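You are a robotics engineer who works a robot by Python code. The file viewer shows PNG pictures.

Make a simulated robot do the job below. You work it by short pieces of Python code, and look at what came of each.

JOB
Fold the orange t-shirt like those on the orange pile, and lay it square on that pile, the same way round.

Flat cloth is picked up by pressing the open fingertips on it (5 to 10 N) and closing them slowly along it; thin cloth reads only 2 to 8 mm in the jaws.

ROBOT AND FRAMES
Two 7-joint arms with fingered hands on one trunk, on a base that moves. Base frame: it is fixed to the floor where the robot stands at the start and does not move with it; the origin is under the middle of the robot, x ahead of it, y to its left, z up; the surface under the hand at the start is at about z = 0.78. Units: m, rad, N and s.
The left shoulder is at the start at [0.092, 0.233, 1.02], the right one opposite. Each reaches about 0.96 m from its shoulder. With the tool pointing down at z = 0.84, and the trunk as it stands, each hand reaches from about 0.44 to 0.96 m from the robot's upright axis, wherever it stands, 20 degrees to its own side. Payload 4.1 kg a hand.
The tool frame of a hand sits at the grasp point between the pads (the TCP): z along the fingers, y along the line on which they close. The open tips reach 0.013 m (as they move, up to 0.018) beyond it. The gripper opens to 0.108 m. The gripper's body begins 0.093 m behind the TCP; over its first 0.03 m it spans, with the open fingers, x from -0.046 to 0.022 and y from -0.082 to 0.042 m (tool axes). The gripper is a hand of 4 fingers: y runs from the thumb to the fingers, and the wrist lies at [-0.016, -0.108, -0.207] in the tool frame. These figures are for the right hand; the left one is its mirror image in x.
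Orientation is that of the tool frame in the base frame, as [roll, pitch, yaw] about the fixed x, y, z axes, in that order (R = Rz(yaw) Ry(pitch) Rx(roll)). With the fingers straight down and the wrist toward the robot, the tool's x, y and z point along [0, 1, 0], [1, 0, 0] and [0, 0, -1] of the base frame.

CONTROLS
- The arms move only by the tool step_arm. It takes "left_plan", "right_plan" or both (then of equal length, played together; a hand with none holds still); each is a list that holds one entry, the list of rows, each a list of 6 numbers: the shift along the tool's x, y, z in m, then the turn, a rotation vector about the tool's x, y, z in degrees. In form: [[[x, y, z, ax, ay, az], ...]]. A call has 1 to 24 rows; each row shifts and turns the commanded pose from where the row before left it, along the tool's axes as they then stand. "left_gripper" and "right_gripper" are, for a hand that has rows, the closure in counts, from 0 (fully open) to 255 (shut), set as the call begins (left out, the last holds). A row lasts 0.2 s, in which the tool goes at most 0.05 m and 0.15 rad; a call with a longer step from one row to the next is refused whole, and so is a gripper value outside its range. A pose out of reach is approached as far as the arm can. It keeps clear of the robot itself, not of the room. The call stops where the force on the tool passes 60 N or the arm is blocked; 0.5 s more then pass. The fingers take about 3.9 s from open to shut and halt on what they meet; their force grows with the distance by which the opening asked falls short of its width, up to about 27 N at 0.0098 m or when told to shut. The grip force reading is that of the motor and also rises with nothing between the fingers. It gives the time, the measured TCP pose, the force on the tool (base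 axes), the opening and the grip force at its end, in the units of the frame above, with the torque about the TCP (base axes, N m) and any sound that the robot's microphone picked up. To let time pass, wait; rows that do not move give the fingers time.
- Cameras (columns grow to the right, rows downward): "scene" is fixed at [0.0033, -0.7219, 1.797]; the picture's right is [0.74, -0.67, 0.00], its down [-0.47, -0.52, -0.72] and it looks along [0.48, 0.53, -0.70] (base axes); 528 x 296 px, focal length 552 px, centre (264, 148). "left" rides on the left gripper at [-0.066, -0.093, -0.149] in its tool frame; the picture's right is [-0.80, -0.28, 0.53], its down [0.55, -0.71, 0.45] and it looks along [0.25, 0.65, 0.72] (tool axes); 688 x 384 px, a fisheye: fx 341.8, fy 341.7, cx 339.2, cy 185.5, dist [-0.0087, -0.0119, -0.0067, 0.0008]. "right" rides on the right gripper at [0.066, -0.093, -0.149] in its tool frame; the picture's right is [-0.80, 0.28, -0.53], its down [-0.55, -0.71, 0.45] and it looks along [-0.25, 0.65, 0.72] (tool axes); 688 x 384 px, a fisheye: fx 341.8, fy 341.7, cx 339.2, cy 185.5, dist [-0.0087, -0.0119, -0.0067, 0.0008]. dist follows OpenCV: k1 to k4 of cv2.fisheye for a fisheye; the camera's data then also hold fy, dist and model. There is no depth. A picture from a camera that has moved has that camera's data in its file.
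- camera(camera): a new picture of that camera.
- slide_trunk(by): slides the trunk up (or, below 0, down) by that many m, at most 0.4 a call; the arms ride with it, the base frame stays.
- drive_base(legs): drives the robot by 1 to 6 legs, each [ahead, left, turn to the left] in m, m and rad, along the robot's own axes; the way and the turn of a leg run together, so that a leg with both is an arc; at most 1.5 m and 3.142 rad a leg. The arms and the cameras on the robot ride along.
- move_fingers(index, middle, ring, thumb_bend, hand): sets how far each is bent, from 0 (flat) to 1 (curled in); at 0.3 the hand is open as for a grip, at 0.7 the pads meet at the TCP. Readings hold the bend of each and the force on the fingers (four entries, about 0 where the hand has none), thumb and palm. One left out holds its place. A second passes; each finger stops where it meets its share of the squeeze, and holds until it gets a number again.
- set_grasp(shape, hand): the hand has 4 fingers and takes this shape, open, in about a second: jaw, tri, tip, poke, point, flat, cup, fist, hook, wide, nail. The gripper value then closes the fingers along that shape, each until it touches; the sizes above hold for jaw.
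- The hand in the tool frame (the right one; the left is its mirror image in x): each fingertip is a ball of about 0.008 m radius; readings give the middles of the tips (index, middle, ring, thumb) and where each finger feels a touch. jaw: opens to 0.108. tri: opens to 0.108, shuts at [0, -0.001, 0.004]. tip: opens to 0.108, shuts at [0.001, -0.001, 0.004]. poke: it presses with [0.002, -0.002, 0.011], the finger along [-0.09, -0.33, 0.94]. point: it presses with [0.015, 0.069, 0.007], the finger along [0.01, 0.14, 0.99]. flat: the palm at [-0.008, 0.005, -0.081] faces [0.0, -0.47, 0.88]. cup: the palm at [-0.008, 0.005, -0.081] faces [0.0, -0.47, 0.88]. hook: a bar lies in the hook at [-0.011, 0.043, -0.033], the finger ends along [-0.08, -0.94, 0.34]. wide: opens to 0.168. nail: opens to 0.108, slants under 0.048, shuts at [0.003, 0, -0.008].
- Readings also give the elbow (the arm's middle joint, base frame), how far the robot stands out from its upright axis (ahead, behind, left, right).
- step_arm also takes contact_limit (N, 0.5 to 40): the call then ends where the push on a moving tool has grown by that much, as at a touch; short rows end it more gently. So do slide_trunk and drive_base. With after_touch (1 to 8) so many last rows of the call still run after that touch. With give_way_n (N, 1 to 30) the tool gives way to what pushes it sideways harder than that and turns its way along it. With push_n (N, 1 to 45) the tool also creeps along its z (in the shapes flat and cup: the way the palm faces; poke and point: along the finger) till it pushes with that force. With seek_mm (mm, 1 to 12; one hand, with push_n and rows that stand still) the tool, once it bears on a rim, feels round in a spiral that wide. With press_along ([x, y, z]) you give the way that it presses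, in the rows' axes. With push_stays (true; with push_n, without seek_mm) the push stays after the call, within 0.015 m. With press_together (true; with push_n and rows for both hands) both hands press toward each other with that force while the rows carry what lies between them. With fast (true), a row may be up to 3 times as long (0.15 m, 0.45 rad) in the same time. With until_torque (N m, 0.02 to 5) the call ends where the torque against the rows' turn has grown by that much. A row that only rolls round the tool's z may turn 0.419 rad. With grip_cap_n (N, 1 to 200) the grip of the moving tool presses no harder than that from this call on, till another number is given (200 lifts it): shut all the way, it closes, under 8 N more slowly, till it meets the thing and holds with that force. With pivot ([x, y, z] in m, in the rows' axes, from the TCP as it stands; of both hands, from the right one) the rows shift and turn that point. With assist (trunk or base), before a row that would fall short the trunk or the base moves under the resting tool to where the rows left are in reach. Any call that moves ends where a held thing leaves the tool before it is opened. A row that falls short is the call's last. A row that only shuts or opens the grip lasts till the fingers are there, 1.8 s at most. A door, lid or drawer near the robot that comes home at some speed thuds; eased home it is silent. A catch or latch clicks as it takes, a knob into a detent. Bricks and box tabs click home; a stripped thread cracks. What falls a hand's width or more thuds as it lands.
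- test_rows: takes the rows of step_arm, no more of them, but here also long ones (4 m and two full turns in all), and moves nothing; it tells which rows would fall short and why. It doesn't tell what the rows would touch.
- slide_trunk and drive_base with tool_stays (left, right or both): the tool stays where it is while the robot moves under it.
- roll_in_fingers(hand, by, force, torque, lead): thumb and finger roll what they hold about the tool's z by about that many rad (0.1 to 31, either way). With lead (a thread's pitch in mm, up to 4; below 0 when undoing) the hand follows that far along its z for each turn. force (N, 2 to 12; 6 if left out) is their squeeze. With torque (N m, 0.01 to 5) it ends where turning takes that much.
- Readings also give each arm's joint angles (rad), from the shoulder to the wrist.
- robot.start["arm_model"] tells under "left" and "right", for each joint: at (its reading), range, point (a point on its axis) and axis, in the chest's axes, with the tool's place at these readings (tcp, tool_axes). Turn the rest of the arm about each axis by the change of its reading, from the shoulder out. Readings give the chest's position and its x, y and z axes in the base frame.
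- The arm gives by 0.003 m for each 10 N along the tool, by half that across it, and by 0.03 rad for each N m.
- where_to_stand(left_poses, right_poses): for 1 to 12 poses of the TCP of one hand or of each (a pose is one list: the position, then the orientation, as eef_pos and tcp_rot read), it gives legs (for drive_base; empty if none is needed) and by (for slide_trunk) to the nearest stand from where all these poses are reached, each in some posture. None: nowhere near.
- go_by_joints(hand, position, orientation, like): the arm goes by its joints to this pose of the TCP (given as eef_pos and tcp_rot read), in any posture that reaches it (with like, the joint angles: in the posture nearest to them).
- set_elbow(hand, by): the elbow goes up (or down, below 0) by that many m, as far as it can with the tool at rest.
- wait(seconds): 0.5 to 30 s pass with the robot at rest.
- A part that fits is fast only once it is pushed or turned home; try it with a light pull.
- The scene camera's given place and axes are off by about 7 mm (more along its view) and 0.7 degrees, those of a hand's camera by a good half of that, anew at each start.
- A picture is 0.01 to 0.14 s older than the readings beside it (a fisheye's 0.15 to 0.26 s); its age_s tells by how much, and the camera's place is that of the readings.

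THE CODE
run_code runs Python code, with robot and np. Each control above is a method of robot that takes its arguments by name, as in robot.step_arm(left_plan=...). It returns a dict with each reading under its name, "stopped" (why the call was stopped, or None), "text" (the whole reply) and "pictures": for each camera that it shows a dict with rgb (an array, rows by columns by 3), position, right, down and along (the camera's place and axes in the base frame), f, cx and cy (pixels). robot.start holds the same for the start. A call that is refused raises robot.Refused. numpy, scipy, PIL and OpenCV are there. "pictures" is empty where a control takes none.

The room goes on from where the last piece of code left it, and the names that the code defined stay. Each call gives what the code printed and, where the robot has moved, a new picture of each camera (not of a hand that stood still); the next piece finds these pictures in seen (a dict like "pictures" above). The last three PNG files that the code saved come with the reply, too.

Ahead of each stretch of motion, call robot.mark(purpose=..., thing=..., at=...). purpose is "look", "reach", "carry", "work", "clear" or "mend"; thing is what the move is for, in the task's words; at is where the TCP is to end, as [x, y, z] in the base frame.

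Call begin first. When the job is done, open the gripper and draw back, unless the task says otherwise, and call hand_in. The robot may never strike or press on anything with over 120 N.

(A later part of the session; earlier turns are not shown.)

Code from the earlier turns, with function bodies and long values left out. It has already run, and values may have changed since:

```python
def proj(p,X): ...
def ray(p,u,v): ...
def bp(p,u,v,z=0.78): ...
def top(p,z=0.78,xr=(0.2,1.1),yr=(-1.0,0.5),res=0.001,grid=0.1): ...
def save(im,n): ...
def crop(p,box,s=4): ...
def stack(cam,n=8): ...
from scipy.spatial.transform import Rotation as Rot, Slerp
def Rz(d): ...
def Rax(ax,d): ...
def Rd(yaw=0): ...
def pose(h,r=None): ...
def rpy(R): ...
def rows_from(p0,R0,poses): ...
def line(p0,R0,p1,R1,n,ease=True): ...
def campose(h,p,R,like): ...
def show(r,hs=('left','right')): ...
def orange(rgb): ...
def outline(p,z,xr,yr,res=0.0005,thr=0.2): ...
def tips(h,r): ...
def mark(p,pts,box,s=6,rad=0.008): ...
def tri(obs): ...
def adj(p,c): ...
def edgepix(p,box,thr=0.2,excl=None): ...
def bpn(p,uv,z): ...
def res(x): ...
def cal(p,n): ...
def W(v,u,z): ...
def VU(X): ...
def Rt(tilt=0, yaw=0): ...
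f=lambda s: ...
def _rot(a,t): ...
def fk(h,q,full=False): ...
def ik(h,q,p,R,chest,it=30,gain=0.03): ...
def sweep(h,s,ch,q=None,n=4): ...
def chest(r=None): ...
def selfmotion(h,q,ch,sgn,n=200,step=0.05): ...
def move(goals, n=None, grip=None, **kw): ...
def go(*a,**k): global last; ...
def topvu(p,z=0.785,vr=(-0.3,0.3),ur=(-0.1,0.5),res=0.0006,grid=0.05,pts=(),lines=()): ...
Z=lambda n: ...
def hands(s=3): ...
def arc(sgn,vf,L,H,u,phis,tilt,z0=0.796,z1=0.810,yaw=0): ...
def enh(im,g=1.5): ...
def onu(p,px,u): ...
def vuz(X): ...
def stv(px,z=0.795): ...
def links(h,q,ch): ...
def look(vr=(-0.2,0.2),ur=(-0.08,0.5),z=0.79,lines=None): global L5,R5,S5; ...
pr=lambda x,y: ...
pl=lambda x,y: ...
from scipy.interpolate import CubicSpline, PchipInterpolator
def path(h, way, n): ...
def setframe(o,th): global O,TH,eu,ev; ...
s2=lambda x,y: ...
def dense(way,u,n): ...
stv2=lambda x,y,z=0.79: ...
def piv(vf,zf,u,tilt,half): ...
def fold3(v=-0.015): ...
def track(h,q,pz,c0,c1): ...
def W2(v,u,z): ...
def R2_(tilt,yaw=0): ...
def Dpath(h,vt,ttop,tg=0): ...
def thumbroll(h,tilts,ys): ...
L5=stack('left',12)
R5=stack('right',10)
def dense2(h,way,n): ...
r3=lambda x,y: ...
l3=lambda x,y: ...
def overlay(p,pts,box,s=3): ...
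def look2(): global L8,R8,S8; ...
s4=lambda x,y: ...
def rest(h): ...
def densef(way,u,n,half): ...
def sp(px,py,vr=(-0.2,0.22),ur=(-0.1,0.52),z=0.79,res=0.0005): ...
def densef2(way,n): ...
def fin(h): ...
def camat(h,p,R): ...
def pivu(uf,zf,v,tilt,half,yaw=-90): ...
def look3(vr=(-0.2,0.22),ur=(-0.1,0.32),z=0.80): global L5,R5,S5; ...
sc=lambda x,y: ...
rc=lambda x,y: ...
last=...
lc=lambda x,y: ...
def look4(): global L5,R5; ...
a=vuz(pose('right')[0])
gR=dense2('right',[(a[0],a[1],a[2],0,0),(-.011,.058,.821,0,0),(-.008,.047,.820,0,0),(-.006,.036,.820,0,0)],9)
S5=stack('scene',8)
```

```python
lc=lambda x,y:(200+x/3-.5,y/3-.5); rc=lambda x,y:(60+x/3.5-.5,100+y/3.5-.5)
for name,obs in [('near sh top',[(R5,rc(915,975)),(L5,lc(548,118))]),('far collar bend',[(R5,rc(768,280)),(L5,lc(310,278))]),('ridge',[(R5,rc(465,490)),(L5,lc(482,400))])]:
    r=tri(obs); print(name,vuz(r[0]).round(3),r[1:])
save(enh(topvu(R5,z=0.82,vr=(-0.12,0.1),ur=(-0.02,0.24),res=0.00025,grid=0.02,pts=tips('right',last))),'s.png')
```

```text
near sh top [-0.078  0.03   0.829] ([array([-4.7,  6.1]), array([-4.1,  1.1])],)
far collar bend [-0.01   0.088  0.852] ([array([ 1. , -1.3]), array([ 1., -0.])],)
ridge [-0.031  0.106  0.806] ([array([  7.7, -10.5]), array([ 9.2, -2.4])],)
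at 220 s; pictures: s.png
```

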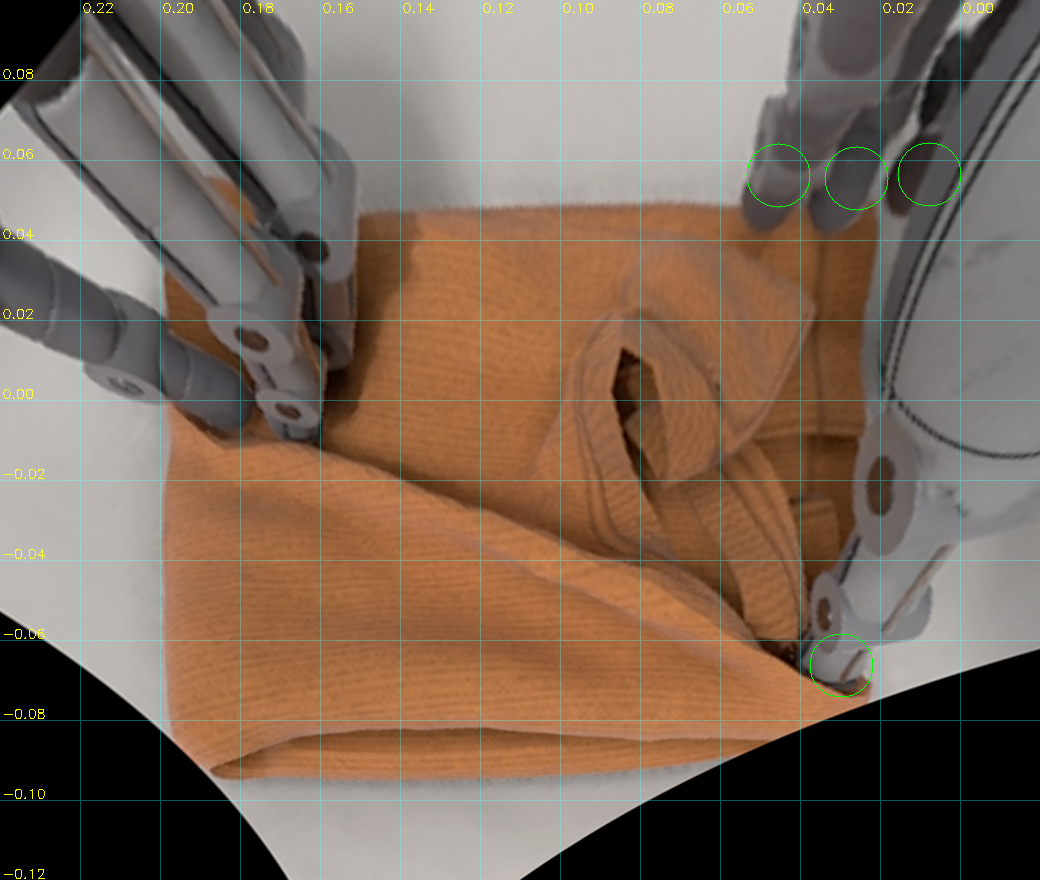

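```python
def pivt(vt,ut,zt,tilt,half,yaw=0,xo=0):
    R=Rt(tilt,yaw); return (W(vt,ut,zt)-R@np.array([xo,-half,0.003]),R)
def denset(way,n):
    a=np.array(way,float); s=np.linspace(0,1,len(a)); f=PchipInterpolator(s,a); o=[]
    for i in range(1,n+1):
        v,u,z,tl,hf,yw=f(i/n); o.append(pivt(v,u,z,tl,hf,yw,-0.006*(hf-.008)/.053))
    return o
T=vuz(tips('right',last)[3]); print(T)
gR=denset([(T[0],T[1],T[2],0,.061,0),(-.073,.021,.819,7,.061,0),(-.081,.010,.821,12,.061,0),(-.090,-.005,.822,13,.061,0),(-.097,-.022,.828,13,.061,0),(-.09,-.03,.86,10,.061,0)],13)
robot.mark(purpose='mend',thing='orange t-shirt',at=[float(x) for x in gR[-1][0]])
go({'right':gR})
look4(); save(enh(topvu(R5,z=0.815,vr=(-0.12,0.1),ur=(-0.02,0.24),res=0.00025,grid=0.02)),'s.png')
save(enh(crop(R5,(0,80,400,384),3.5)),'a.png')
```

```text
[-0.0663  0.0298  0.8171]
t 222.9 stopped None
left [0.6695, -0.1429, 0.804] [168.4  -0.1  14.1] F [1.3, -0.7, 3.1] open 0.0094 gf 0.5 ff [0.0, 0.1, 0.0, 0.0, 0.0, 0.1] q [0.784, 1.03, -1.377, 1.175, -0.517, 0.761, 1.311] elb [0.361, 0.091, 1.144]
right [0.6776, -0.3613, 0.8737] [170.2  -0.1 104.1] F [1.0, 1.0, -1.1] open 0.1078 gf 0.1 ff [0.1, 0.0, 0.0, 0.0, 0.1, 0.0] q [1.312, 0.457, -1.84, 1.78, 0.278, -1.145, 1.925] elb [0.516, -0.725, 1.195]
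at 223 s; pictures: scene, right, b.png, s.png, a.png
```

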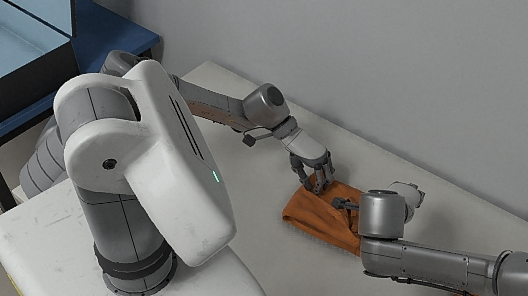

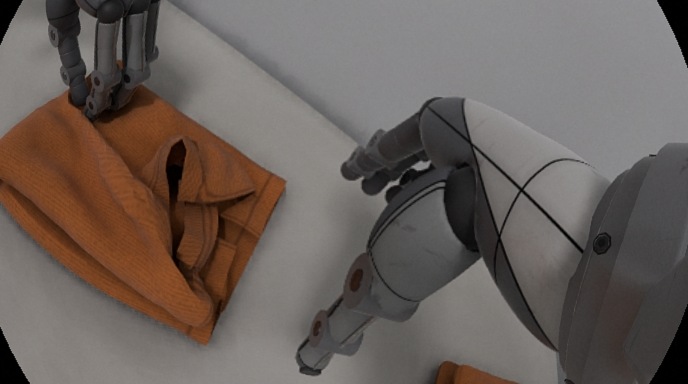

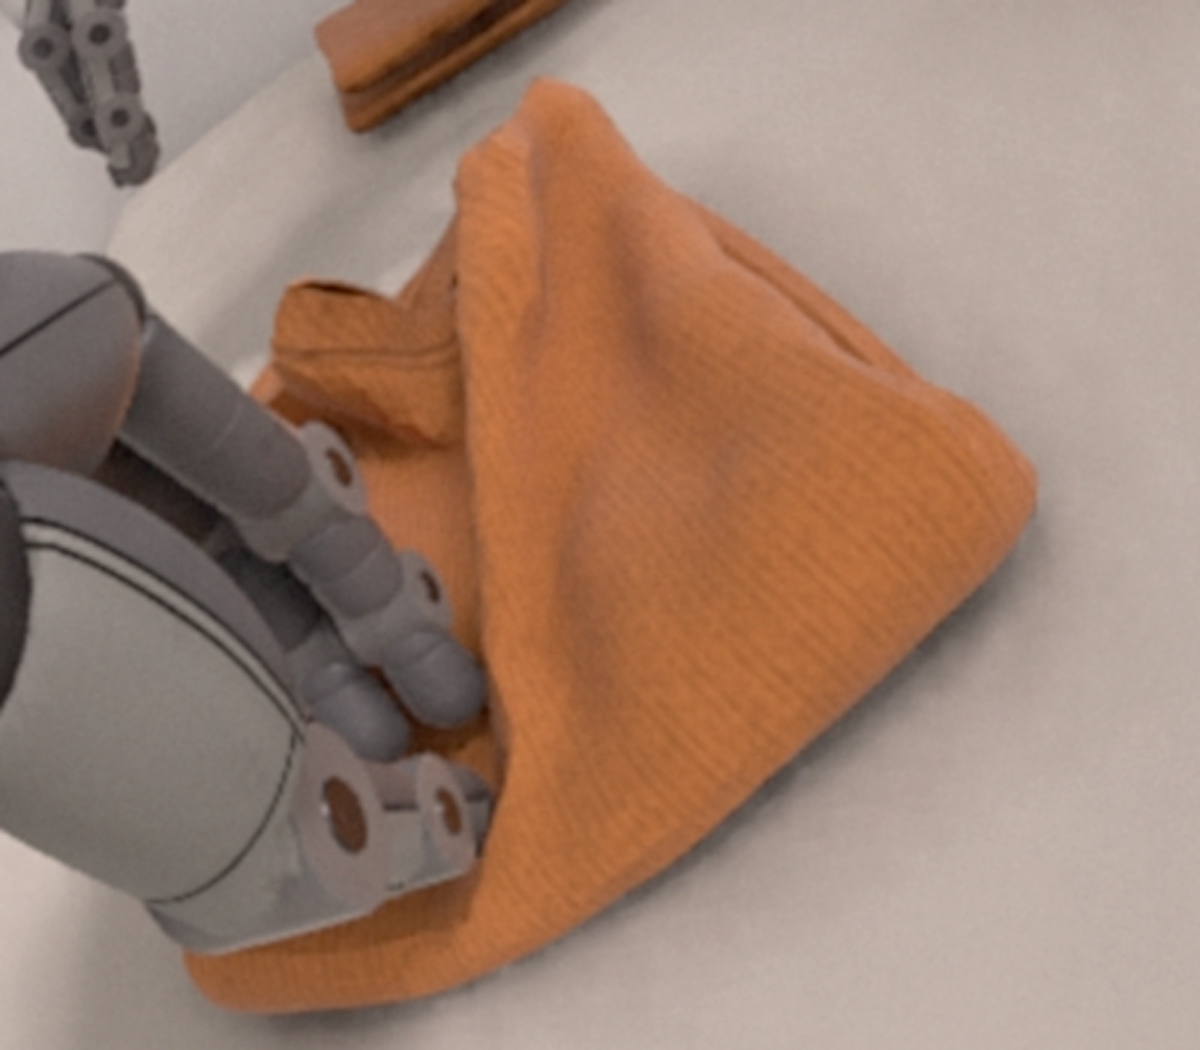

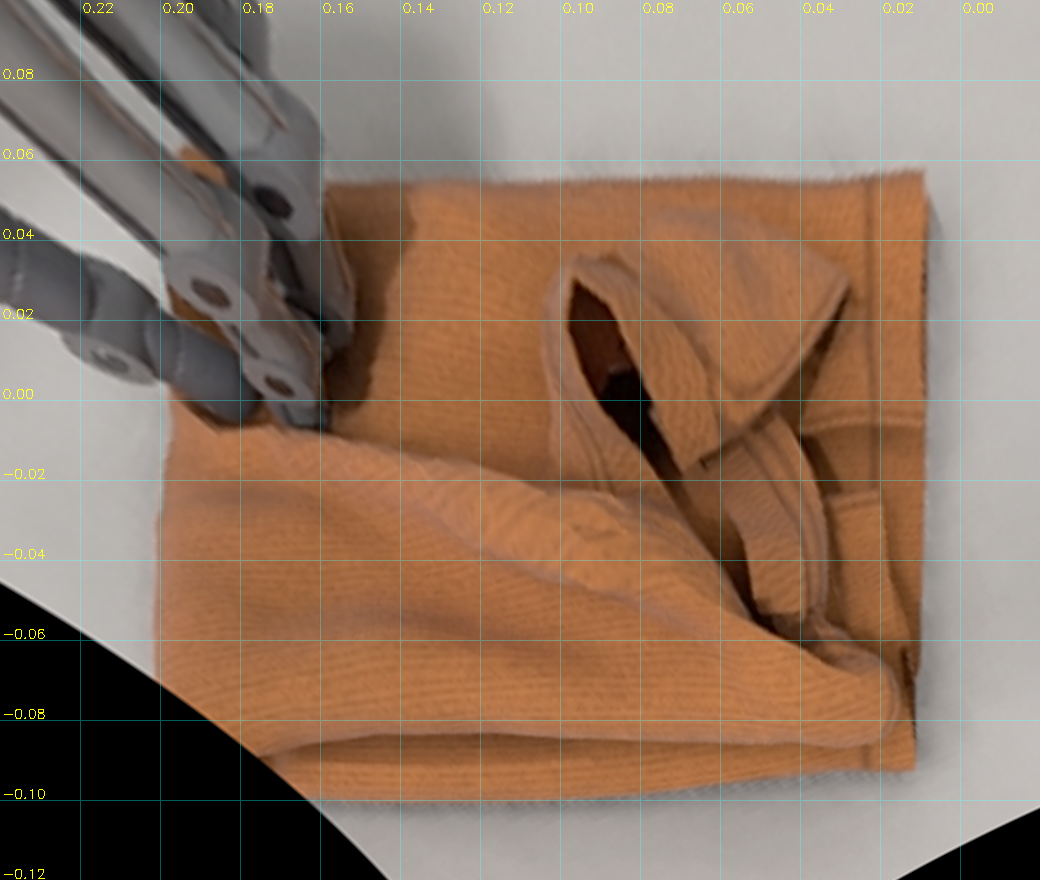

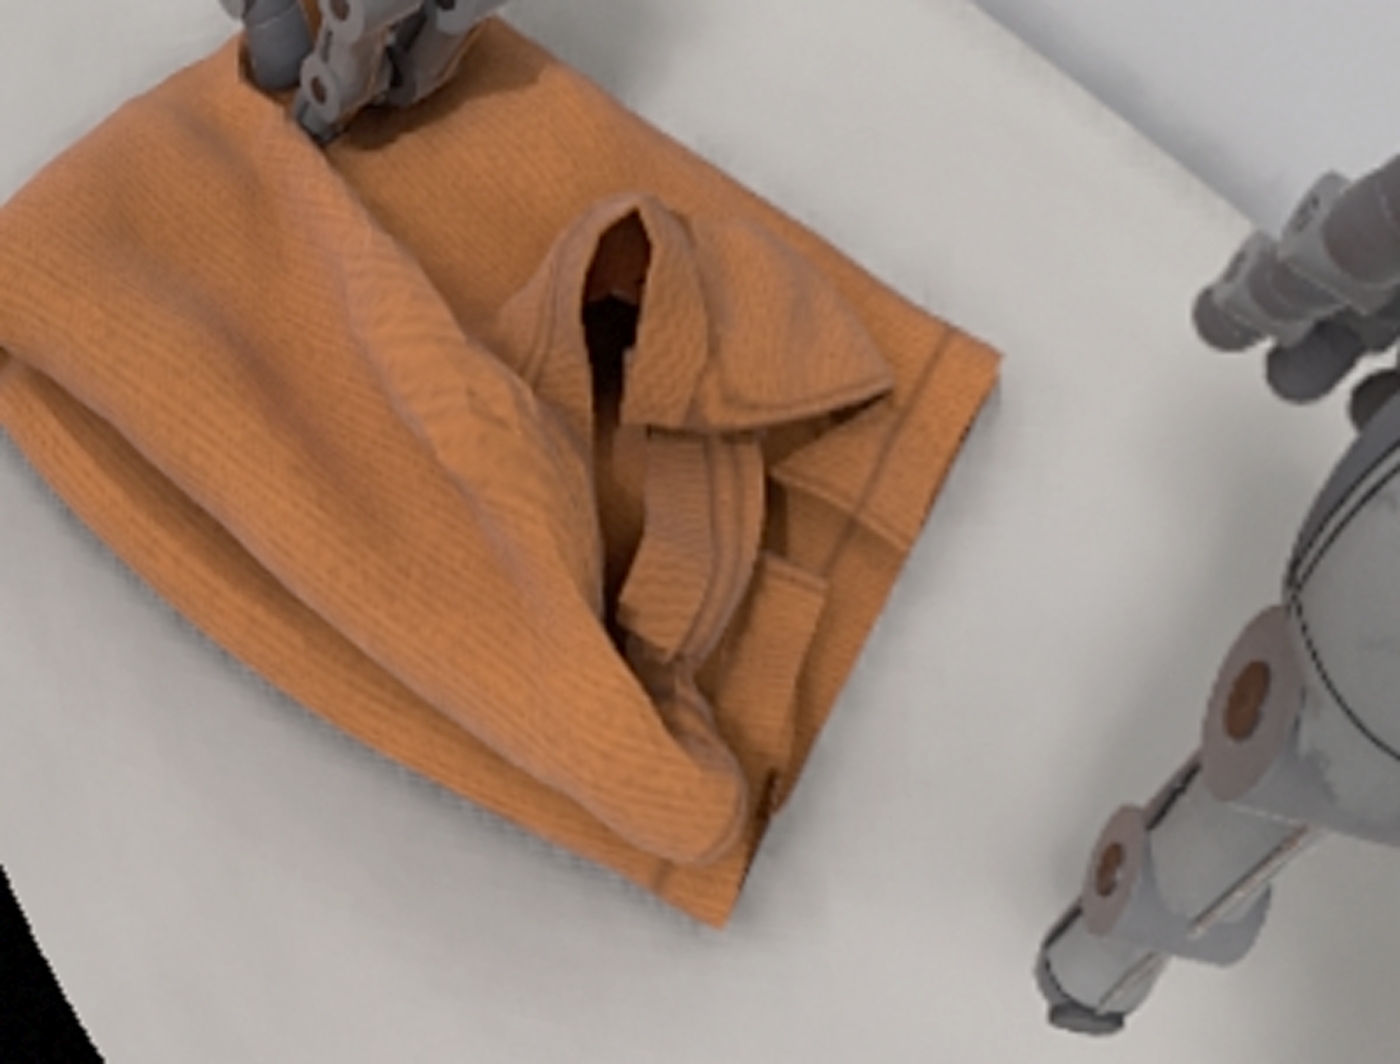

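```python
Rp=camat('right',np.array([0.6869,-0.2963,0.82]),Rot.from_euler('xyz',[179.8,0.1,104.2],degrees=True).as_matrix())
rc2=lambda x,y:(x/3.5-.5,80+y/3.5-.5)
for name,a,b in [('far neck tip',(735,495),(622,422)),('far corner',(1030,395),(893,383)),('far stitch',(850,505),(690,425)),('near neck tip',(775,795),(618,605)),('near stitch',(838,845),(670,660)),('hem flap far',(1035,583),(908,548)),('hem flap near',(965,650),(828,582)),('bend',(768,280),(638,207))]:
    r=tri([(Rp,rc(*a)),(R5,rc2(*b))]); print(name,vuz(r[0]).round(3),r[1:])
S5=stack('scene',16); save(enh(crop(S5,(275,165,385,260),10)),'s.png')
for zz in (0.81,0.82,0.83):
    print(zz,[VU(bp(R5,*rc2(x,y),zz)).round(3).tolist() for x,y in [(612,380),(615,450),(622,520),(612,590),(650,470),(760,470)]])
```

```text
far neck tip [-0.015  0.071  0.809] ([array([ 2.2, -1.6]), array([-1.7,  1.2])],)
far corner [0.039 0.028 0.803] ([array([ 1.8, -1.7]), array([-1.4,  1.4])],)
far stitch [-0.014  0.058  0.821] ([array([ 0.5, -0.4]), array([-0.3,  0.3])],)
near neck tip [-0.057  0.052  0.824] ([array([ 4.1, -2.6]), array([-3.2,  1.9])],)
near stitch [-0.059  0.04   0.82 ] ([array([ 3.7, -2.5]), array([-3. ,  1.9])],)
hem flap far [0.016 0.005 0.784] ([array([ 2. , -1.7]), array([-1.6,  1.5])],)
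hem flap near [-0.009  0.019  0.792] ([array([ 2.1, -1.7]), array([-1.7,  1.4])],)
bend [-0.006  0.087  0.85 ] ([array([ 5.8, -4.4]), array([-4.1,  3.2])],)
0.81 [[-0.007, 0.077], [-0.02, 0.068], [-0.032, 0.059], [-0.046, 0.054], [-0.02, 0.06], [-0.005, 0.042]]
0.82 [[-0.014, 0.075], [-0.027, 0.067], [-0.038, 0.058], [-0.051, 0.053], [-0.026, 0.059], [-0.012, 0.042]]
0.83 [[-0.022, 0.073], [-0.034, 0.065], [-0.044, 0.058], [-0.057, 0.053], [-0.033, 0.058], [-0.02, 0.042]]
at 223 s; pictures: s.png
```

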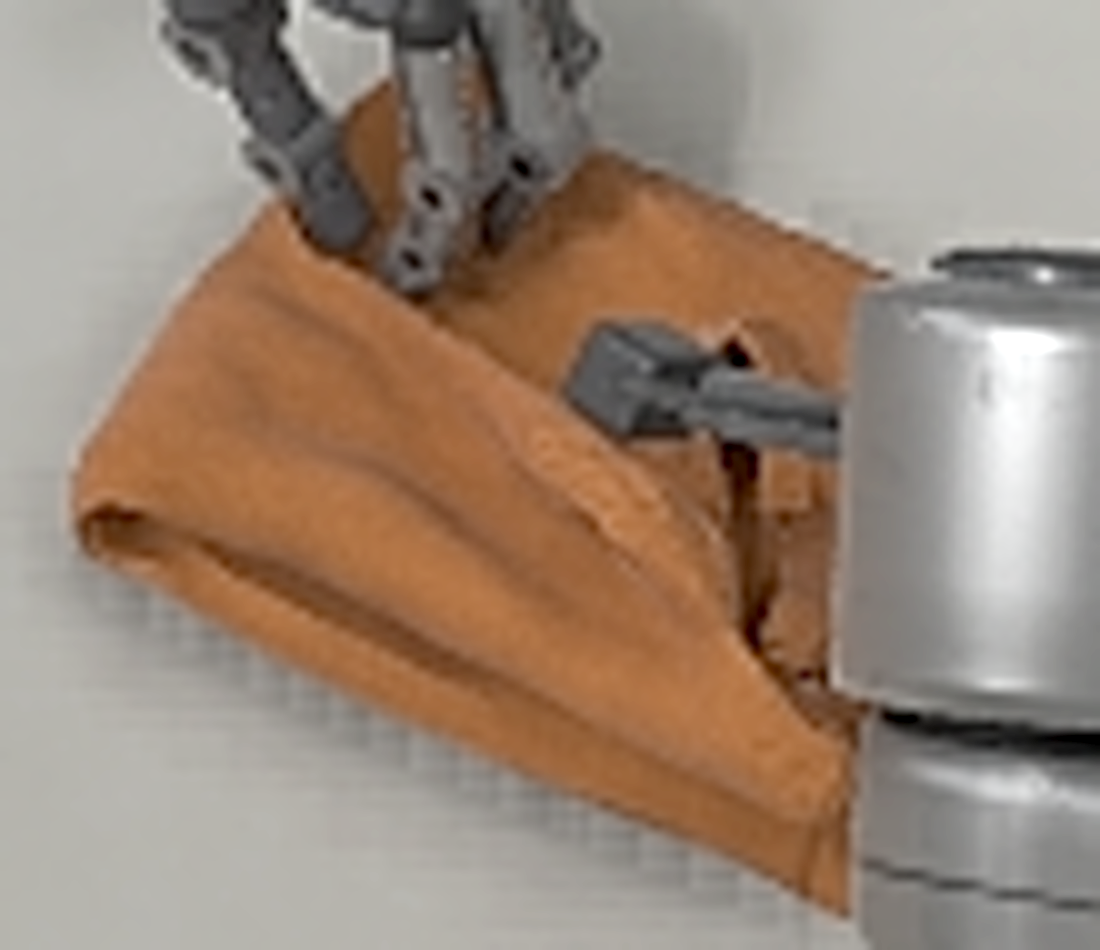

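```python
T=vuz(tips('right',last)[3]); print(T)
g1=denset([(T[0],T[1],T[2],10,.061,0),(-.065,.02,.872,12,.061,0),(-.036,.06,.862,14,.061,0),(-.029,.066,.835,15,.061,0),(-.027,.068,.816,15,.061,0)],11)
robot.mark(purpose='mend',thing='orange t-shirt',at=[float(x) for x in g1[-1][0]])
go({'right':g1})
Ra=stack('right',4)
g2=denset([(-.027,.068,.816,15,.061,0),(-.014,.077,.815,15,.061,0),(.003,.070,.815,15,.061,0),(.019,.052,.815,15,.061,0),(.032,.033,.814,15,.061,0)],11)
robot.mark(purpose='mend',thing='orange t-shirt',at=[float(x) for x in g2[-1][0]])
go({'right':g2})
look4(); save(enh(crop(Ra,(60,100,450,384),3)),'s.png'); save(enh(crop(R5,(0,80,400,384),3.5)),'a.png')
```

```text
[-0.0899 -0.0308  0.8608]
t 225.5 stopped None
left [0.6696, -0.1429, 0.8041] [168.4  -0.2  14.2] F [1.3, -0.7, 1.8] open 0.0094 gf 0.1 ff [0.0, 0.0, 0.0, 0.1, 0.1, 0.0] q [0.785, 1.03, -1.379, 1.176, -0.518, 0.759, 1.312] elb [0.361, 0.091, 1.144]
right [0.7138, -0.2503, 0.8338] [165.1   0.  104.1] F [1.4, -0.9, 1.1] open 0.1078 gf 0.0 ff [0.0, 0.0, 0.1, 0.1, 0.1, 0.0] q [1.281, 0.131, -1.855, 1.333, 0.255, -1.052, 1.944] elb [0.502, -0.61, 1.15]
t 228.2 stopped None
left [0.6696, -0.143, 0.8041] [168.4  -0.2  14.2] F [1.3, -0.6, 1.9] open 0.0094 gf 0.5 ff [0.0, 0.0, 0.0, 0.0, 0.0, 0.0] q [0.784, 1.03, -1.379, 1.178, -0.518, 0.759, 1.312] elb [0.361, 0.091, 1.144]
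right [0.7791, -0.27, 0.833] [165.1   0.  104.1] F [0.7, 0.4, 0.0] open 0.1078 gf 0.0 ff [0.0, 0.1, 0.0, 0.0, 0.0, 0.0] q [1.283, 0.129, -1.843, 1.136, 0.297, -0.867, 1.866] elb [0.502, -0.609, 1.15]
at 228 s; pictures: scene, right, b.png, s.png, a.png
```

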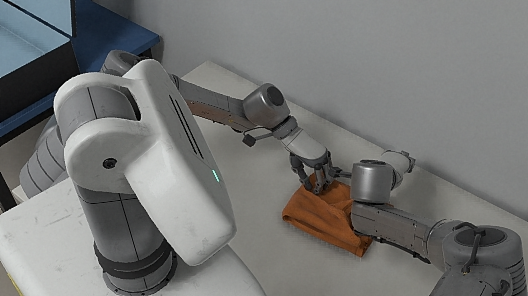

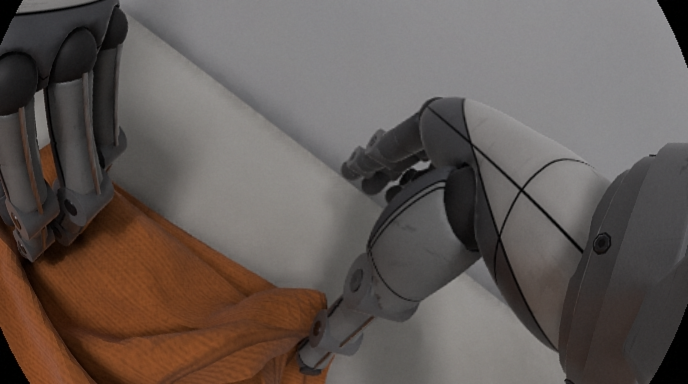

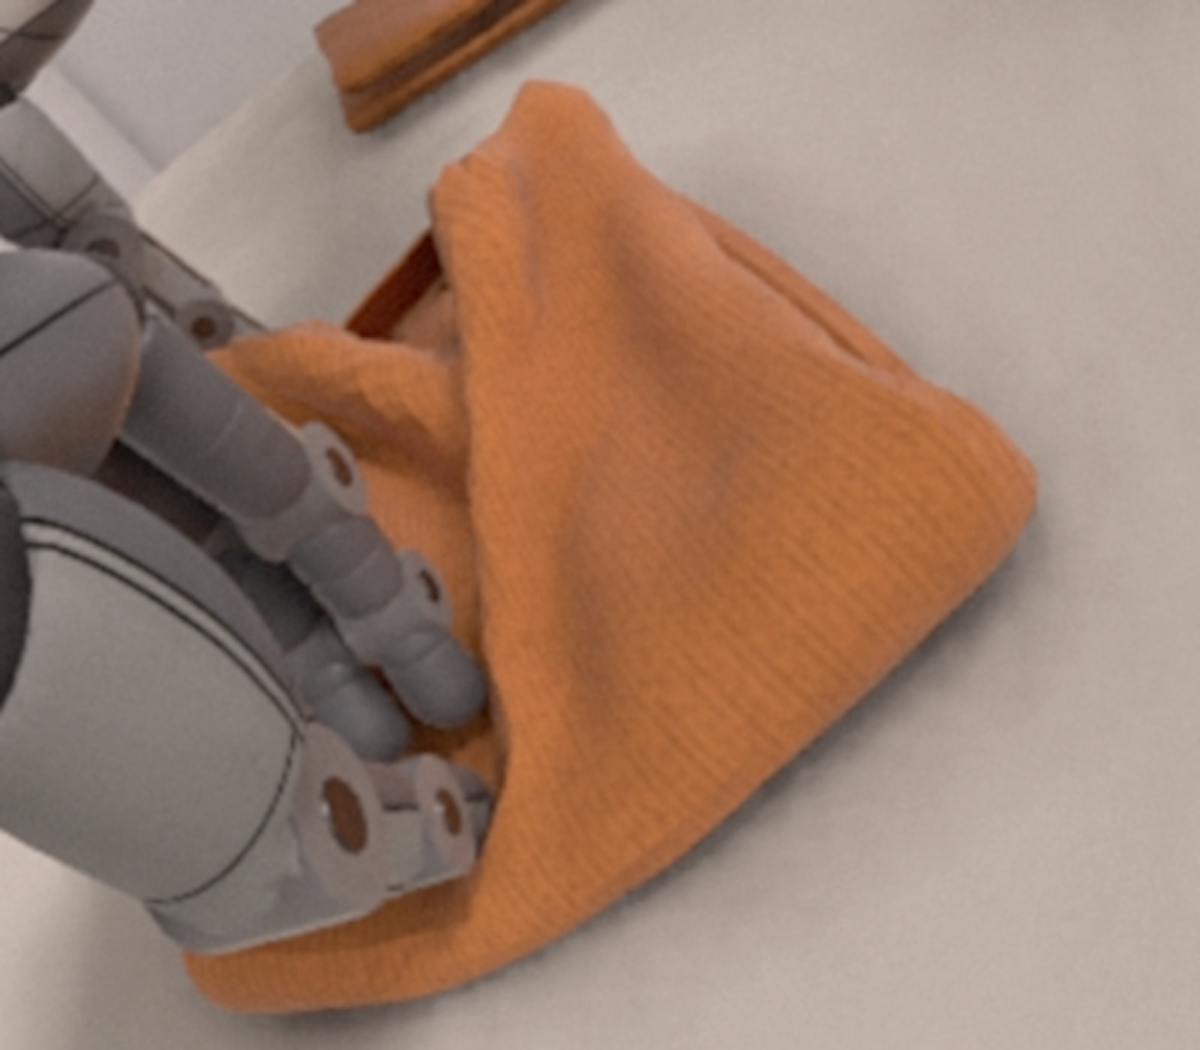

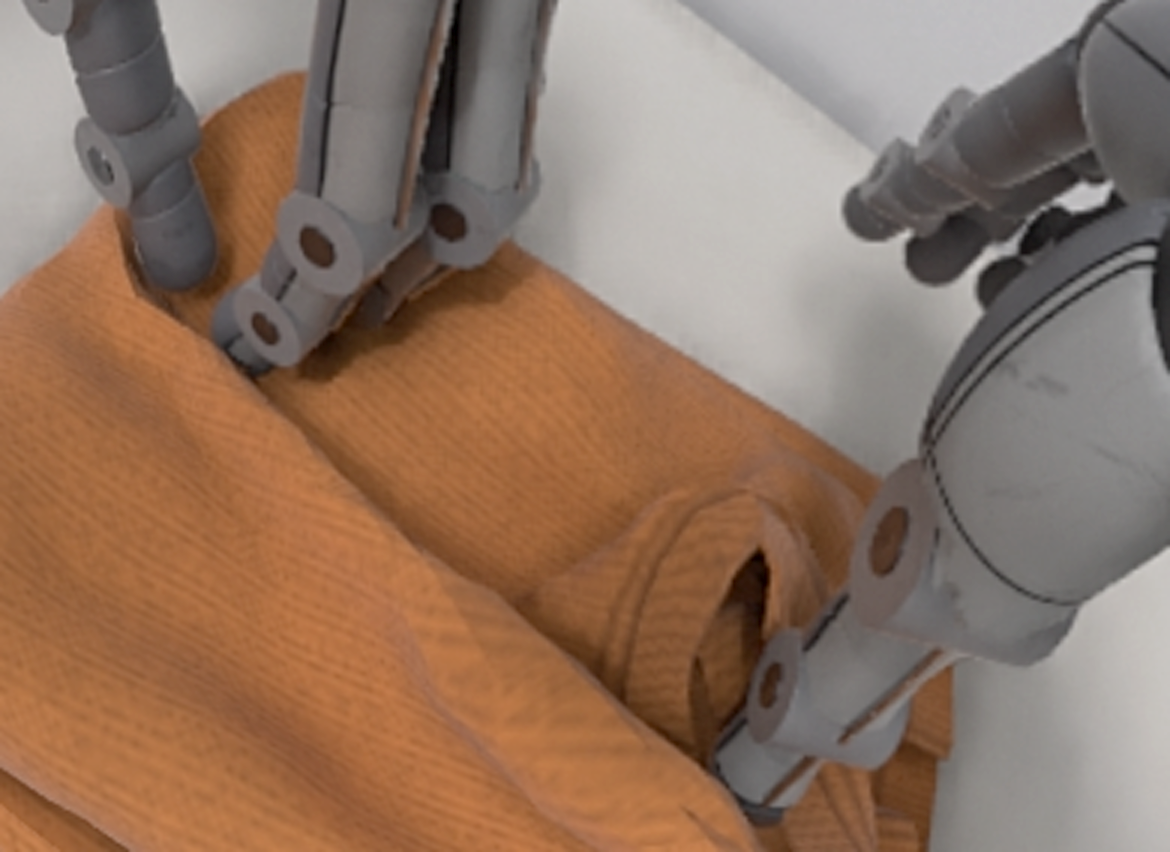

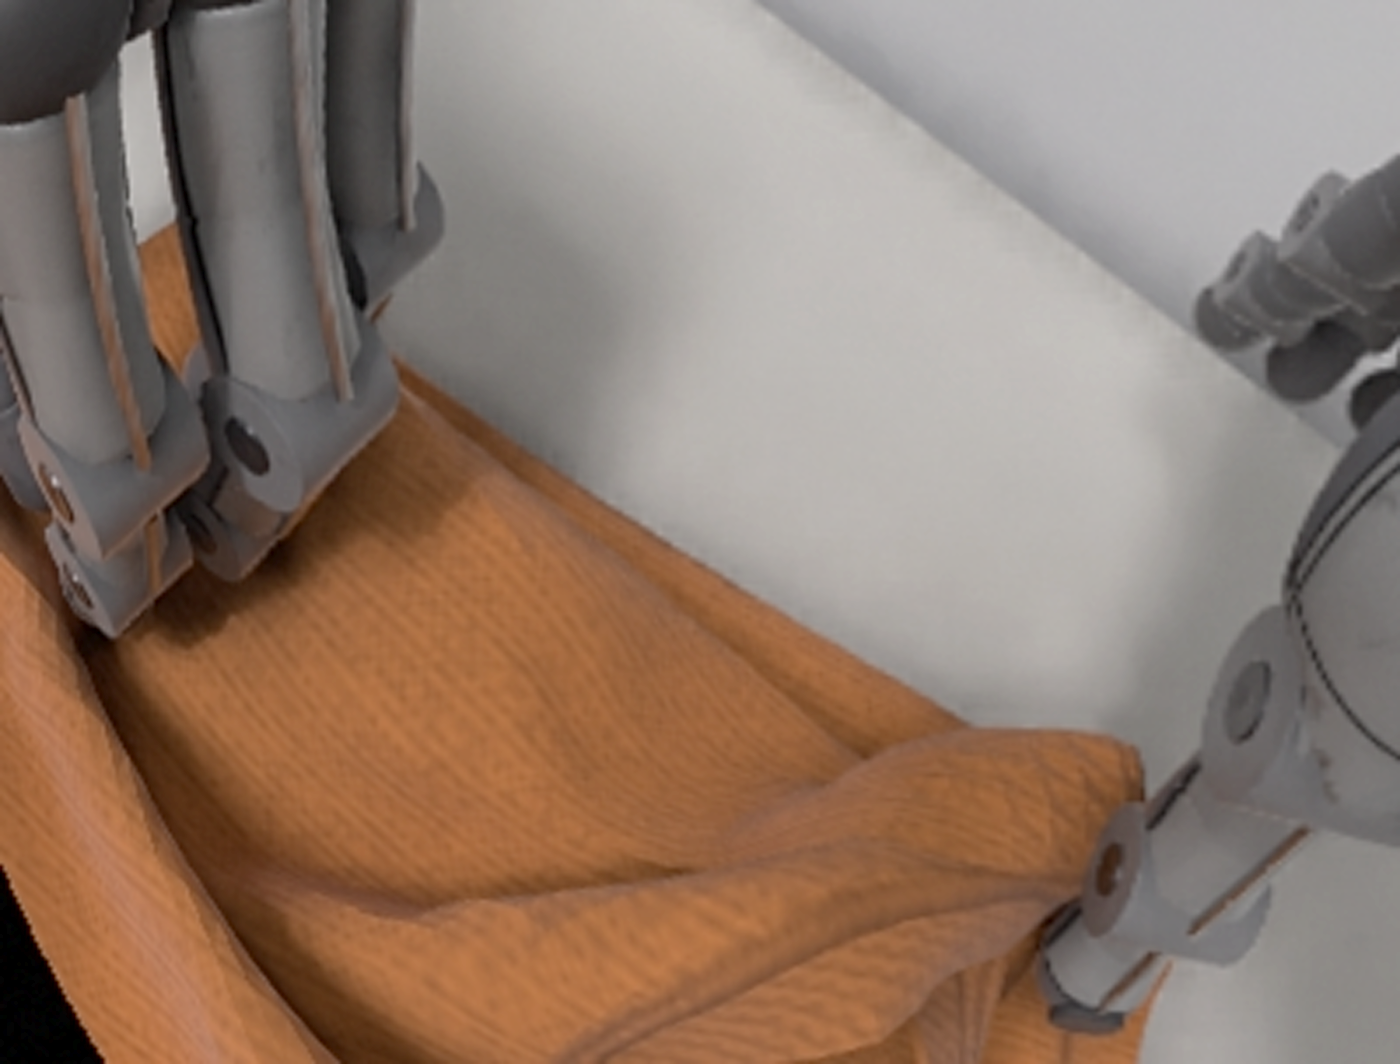

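```python
g2=denset([(.032,.033,.814,15,.061,0),(.041,.018,.814,15,.061,0),(.047,.002,.815,15,.061,0),(.051,-.016,.818,15,.061,0),(.04,-.028,.85,14,.061,0),(-.01,-.02,.875,12,.061,0),(-.06,0,.875,12,.061,0)],18)
robot.mark(purpose='mend',thing='orange t-shirt',at=[float(x) for x in g2[-1][0]])
go({'right':g2})
look4(); save(enh(topvu(R5,z=0.815,vr=(-0.12,0.1),ur=(-0.02,0.24),res=0.00025,grid=0.02)),'s.png')
save(enh(crop(R5,(0,80,400,384),3.5)),'a.png')
```

```text
t 232.3 stopped None
left [0.6695, -0.1429, 0.8041] [168.4  -0.2  14.2] F [1.4, -0.5, 2.0] open 0.0094 gf 0.3 ff [0.1, 0.1, 0.1, 0.1, 0.0, 0.0] q [0.784, 1.03, -1.379, 1.175, -0.517, 0.761, 1.311] elb [0.361, 0.091, 1.144]
right [0.6992, -0.3242, 0.89] [167.7  -0.1 104.4] F [2.0, -1.0, -0.6] open 0.1078 gf 0.1 ff [0.0, 0.1, 0.0, 0.0, 0.0, 0.0] q [1.367, 0.377, -1.843, 1.686, 0.304, -1.124, 1.941] elb [0.522, -0.69, 1.206]
at 232 s; pictures: scene, right, b.png, s.png, a.png
```

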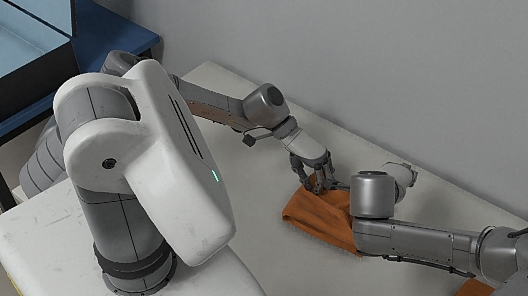

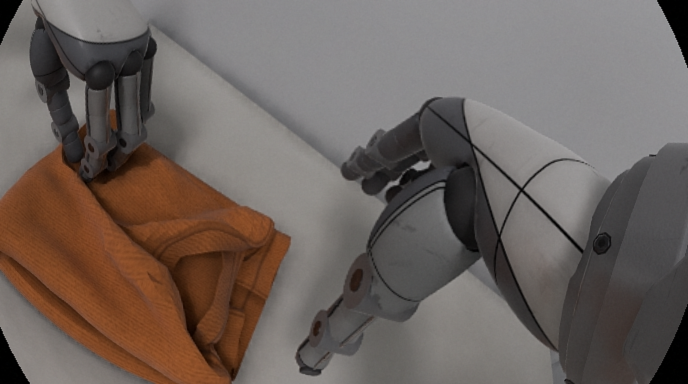

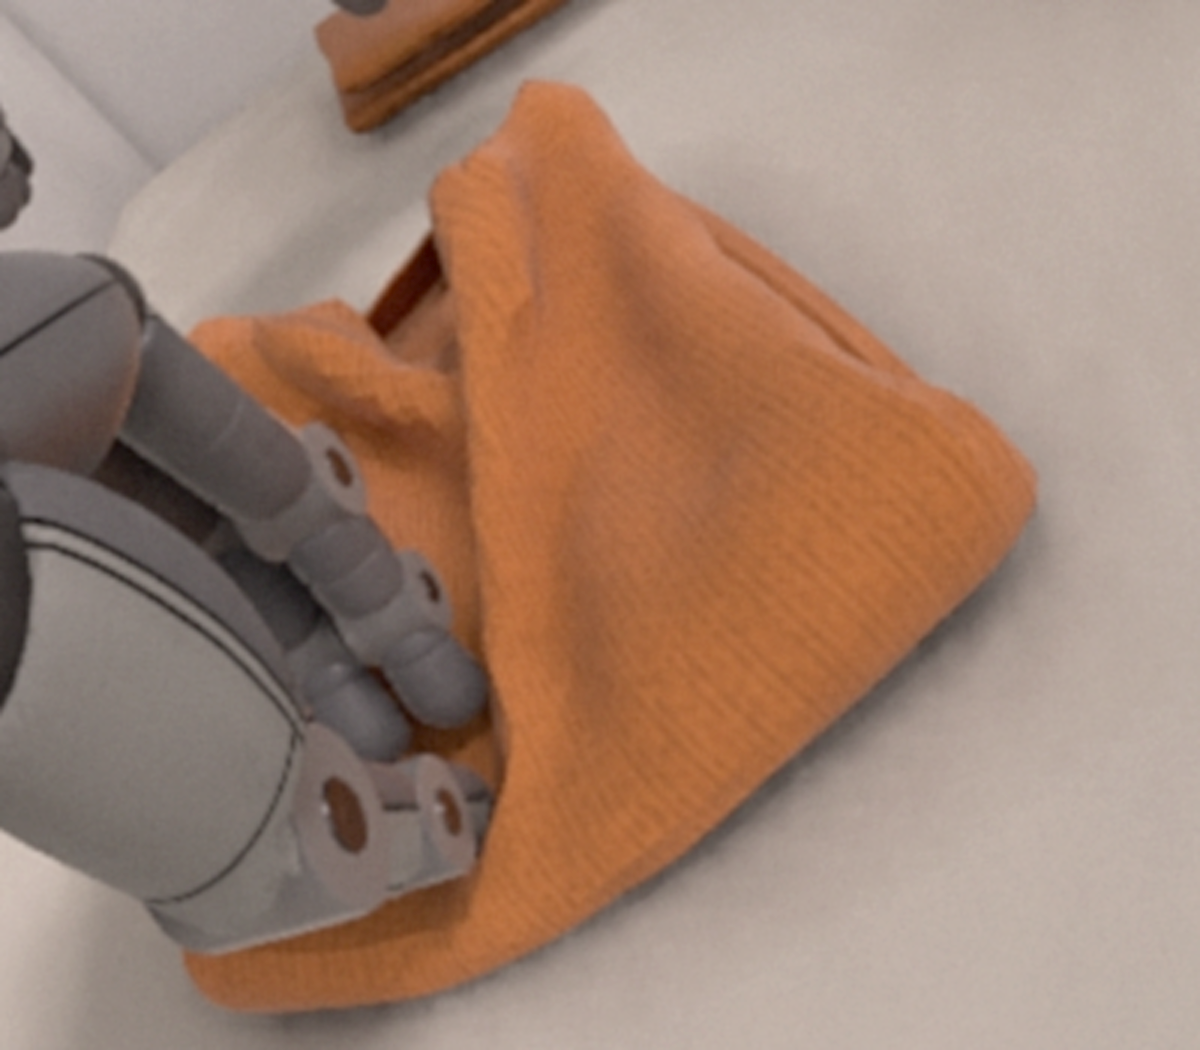

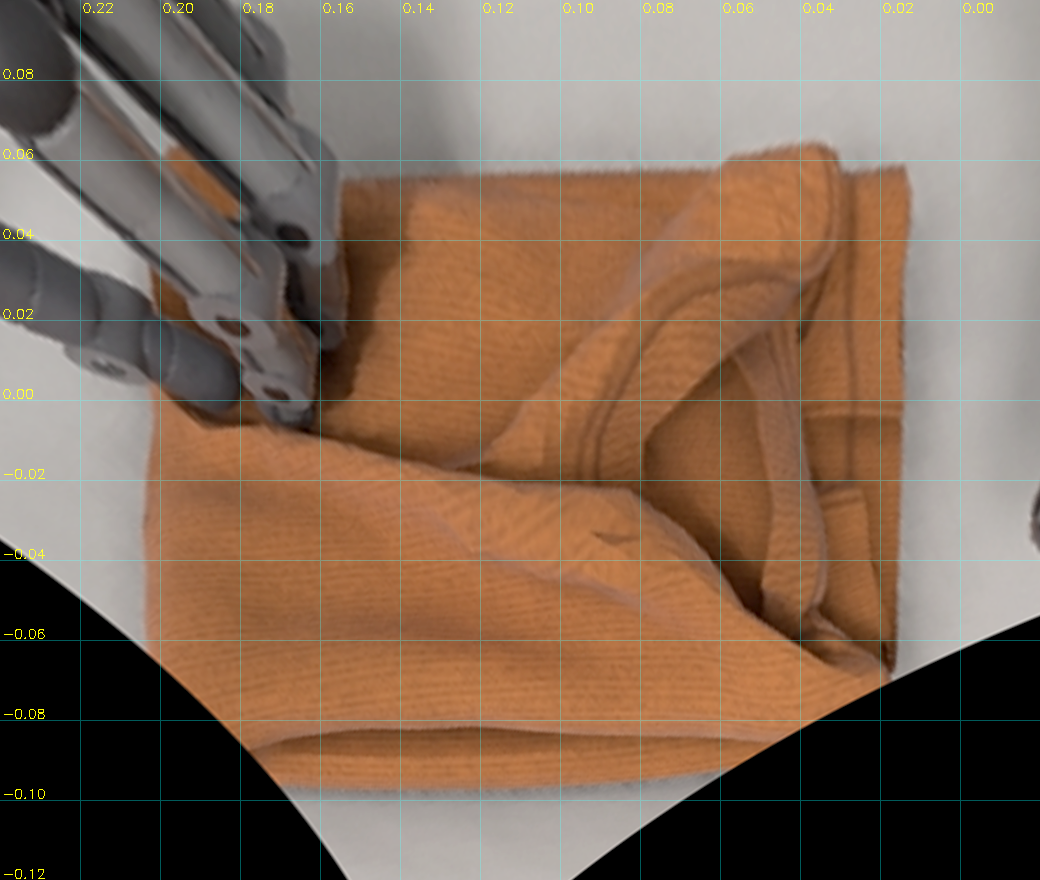

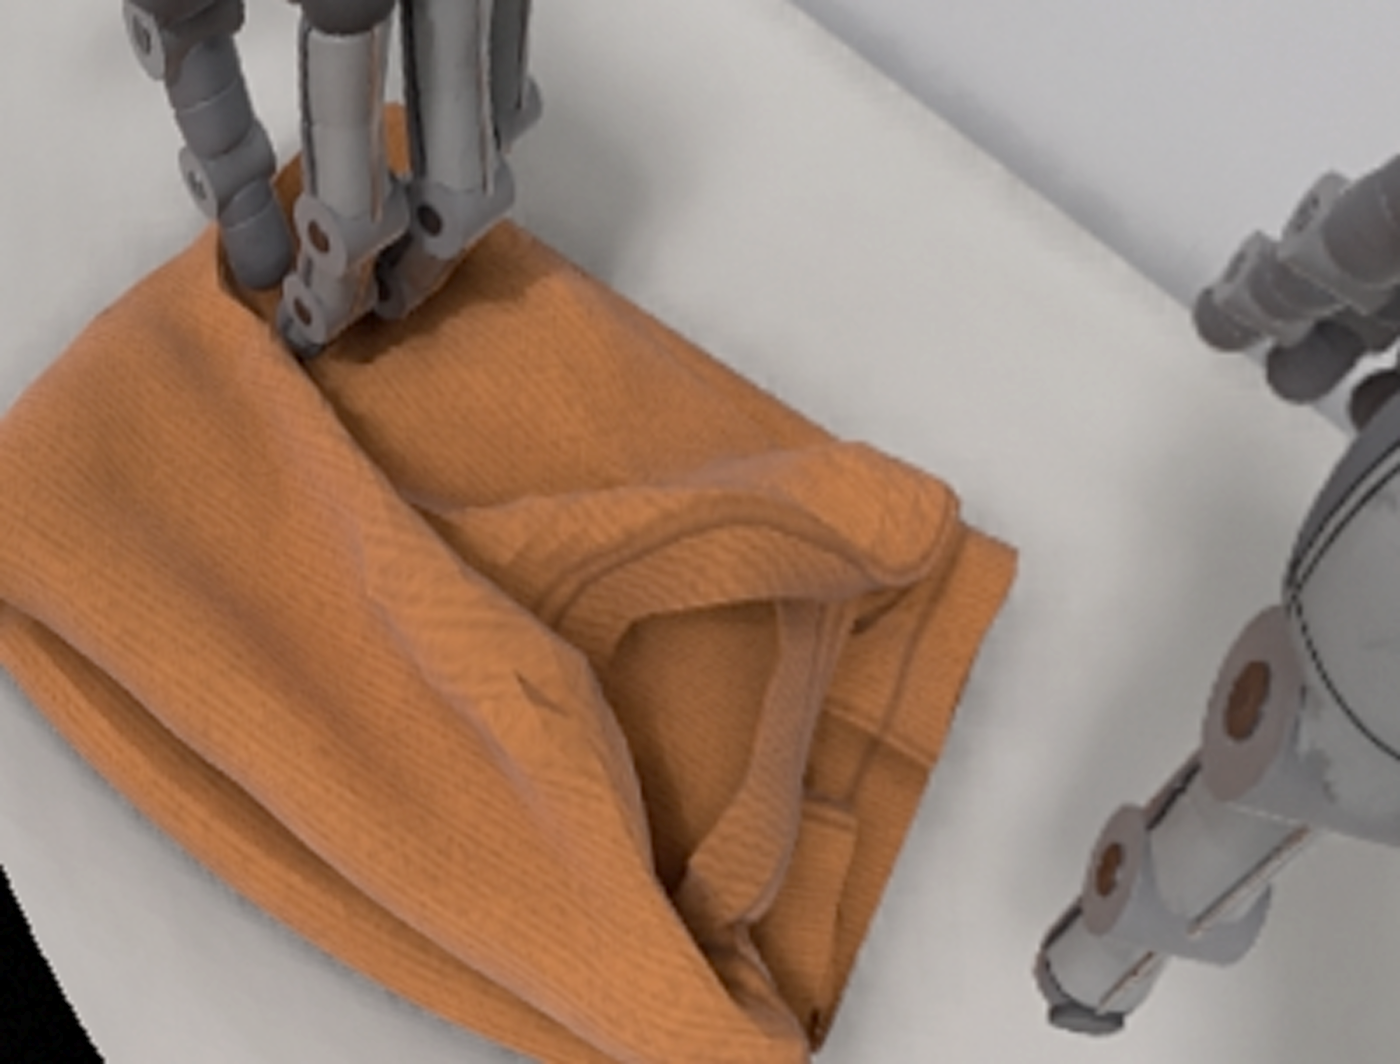

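```python
gR=path('right',[(W(-.015,.0,.888),Rt(6,45)),(W(-.027,.005,.868),Rt(0,86)),(W(-.028,.005,.838),Rt(0,90))],15)
t=robot.test_rows(**move({'right':gR}))['text']; print(t[:200])
if t.startswith('every row'):
    robot.mark(purpose='mend',thing='orange t-shirt',at=[float(x) for x in gR[-1][0]])
    go({'right':gR})
    look4(); save(enh(topvu(R5,z=0.815,vr=(-0.12,0.1),ur=(-0.02,0.24),res=0.00025,grid=0.02,pts=tips('right',last))),'s.png')
    save(enh(crop(R5,(150,20,470,300),4)),'a.png'); print([np.round(vuz(t),3) for t in tips('right',last)])
```

```text
every row is in reach
right fingertips at the last pose, as now bent (base frame): [[0.65, -0.274, 0.834], [0.668, -0.27, 0.833], [0.686, -0.265, 0.837], [0.696, -0.39, 0.836]]
t 235.8 stopped None
left [0.6695, -0.143, 0.8039] [168.4  -0.2  14.2] F [1.3, -0.2, 1.8] open 0.0094 gf 0.0 ff [0.0, 0.1, 0.1, 0.1, 0.0, 0.0] q [0.784, 1.031, -1.377, 1.178, -0.518, 0.759, 1.312] elb [0.361, 0.091, 1.144]
right [0.6741, -0.3328, 0.8379] [-179.8   -0.3 -165.8] F [0.4, 1.2, -0.9] open 0.1078 gf 0.0 ff [0.0, 0.0, 0.1, 0.0, 0.1, 0.0] q [1.555, 0.253, -2.316, 1.068, 0.182, 0.609, 1.229] elb [0.529, -0.633, 1.254]
[array([-0.037,  0.066,  0.834]), array([-0.017,  0.065,  0.833]), array([0.001, 0.066, 0.837]), array([-0.021, -0.056,  0.835])]
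at 236 s; pictures: scene, right, b.png, s.png, a.png
```

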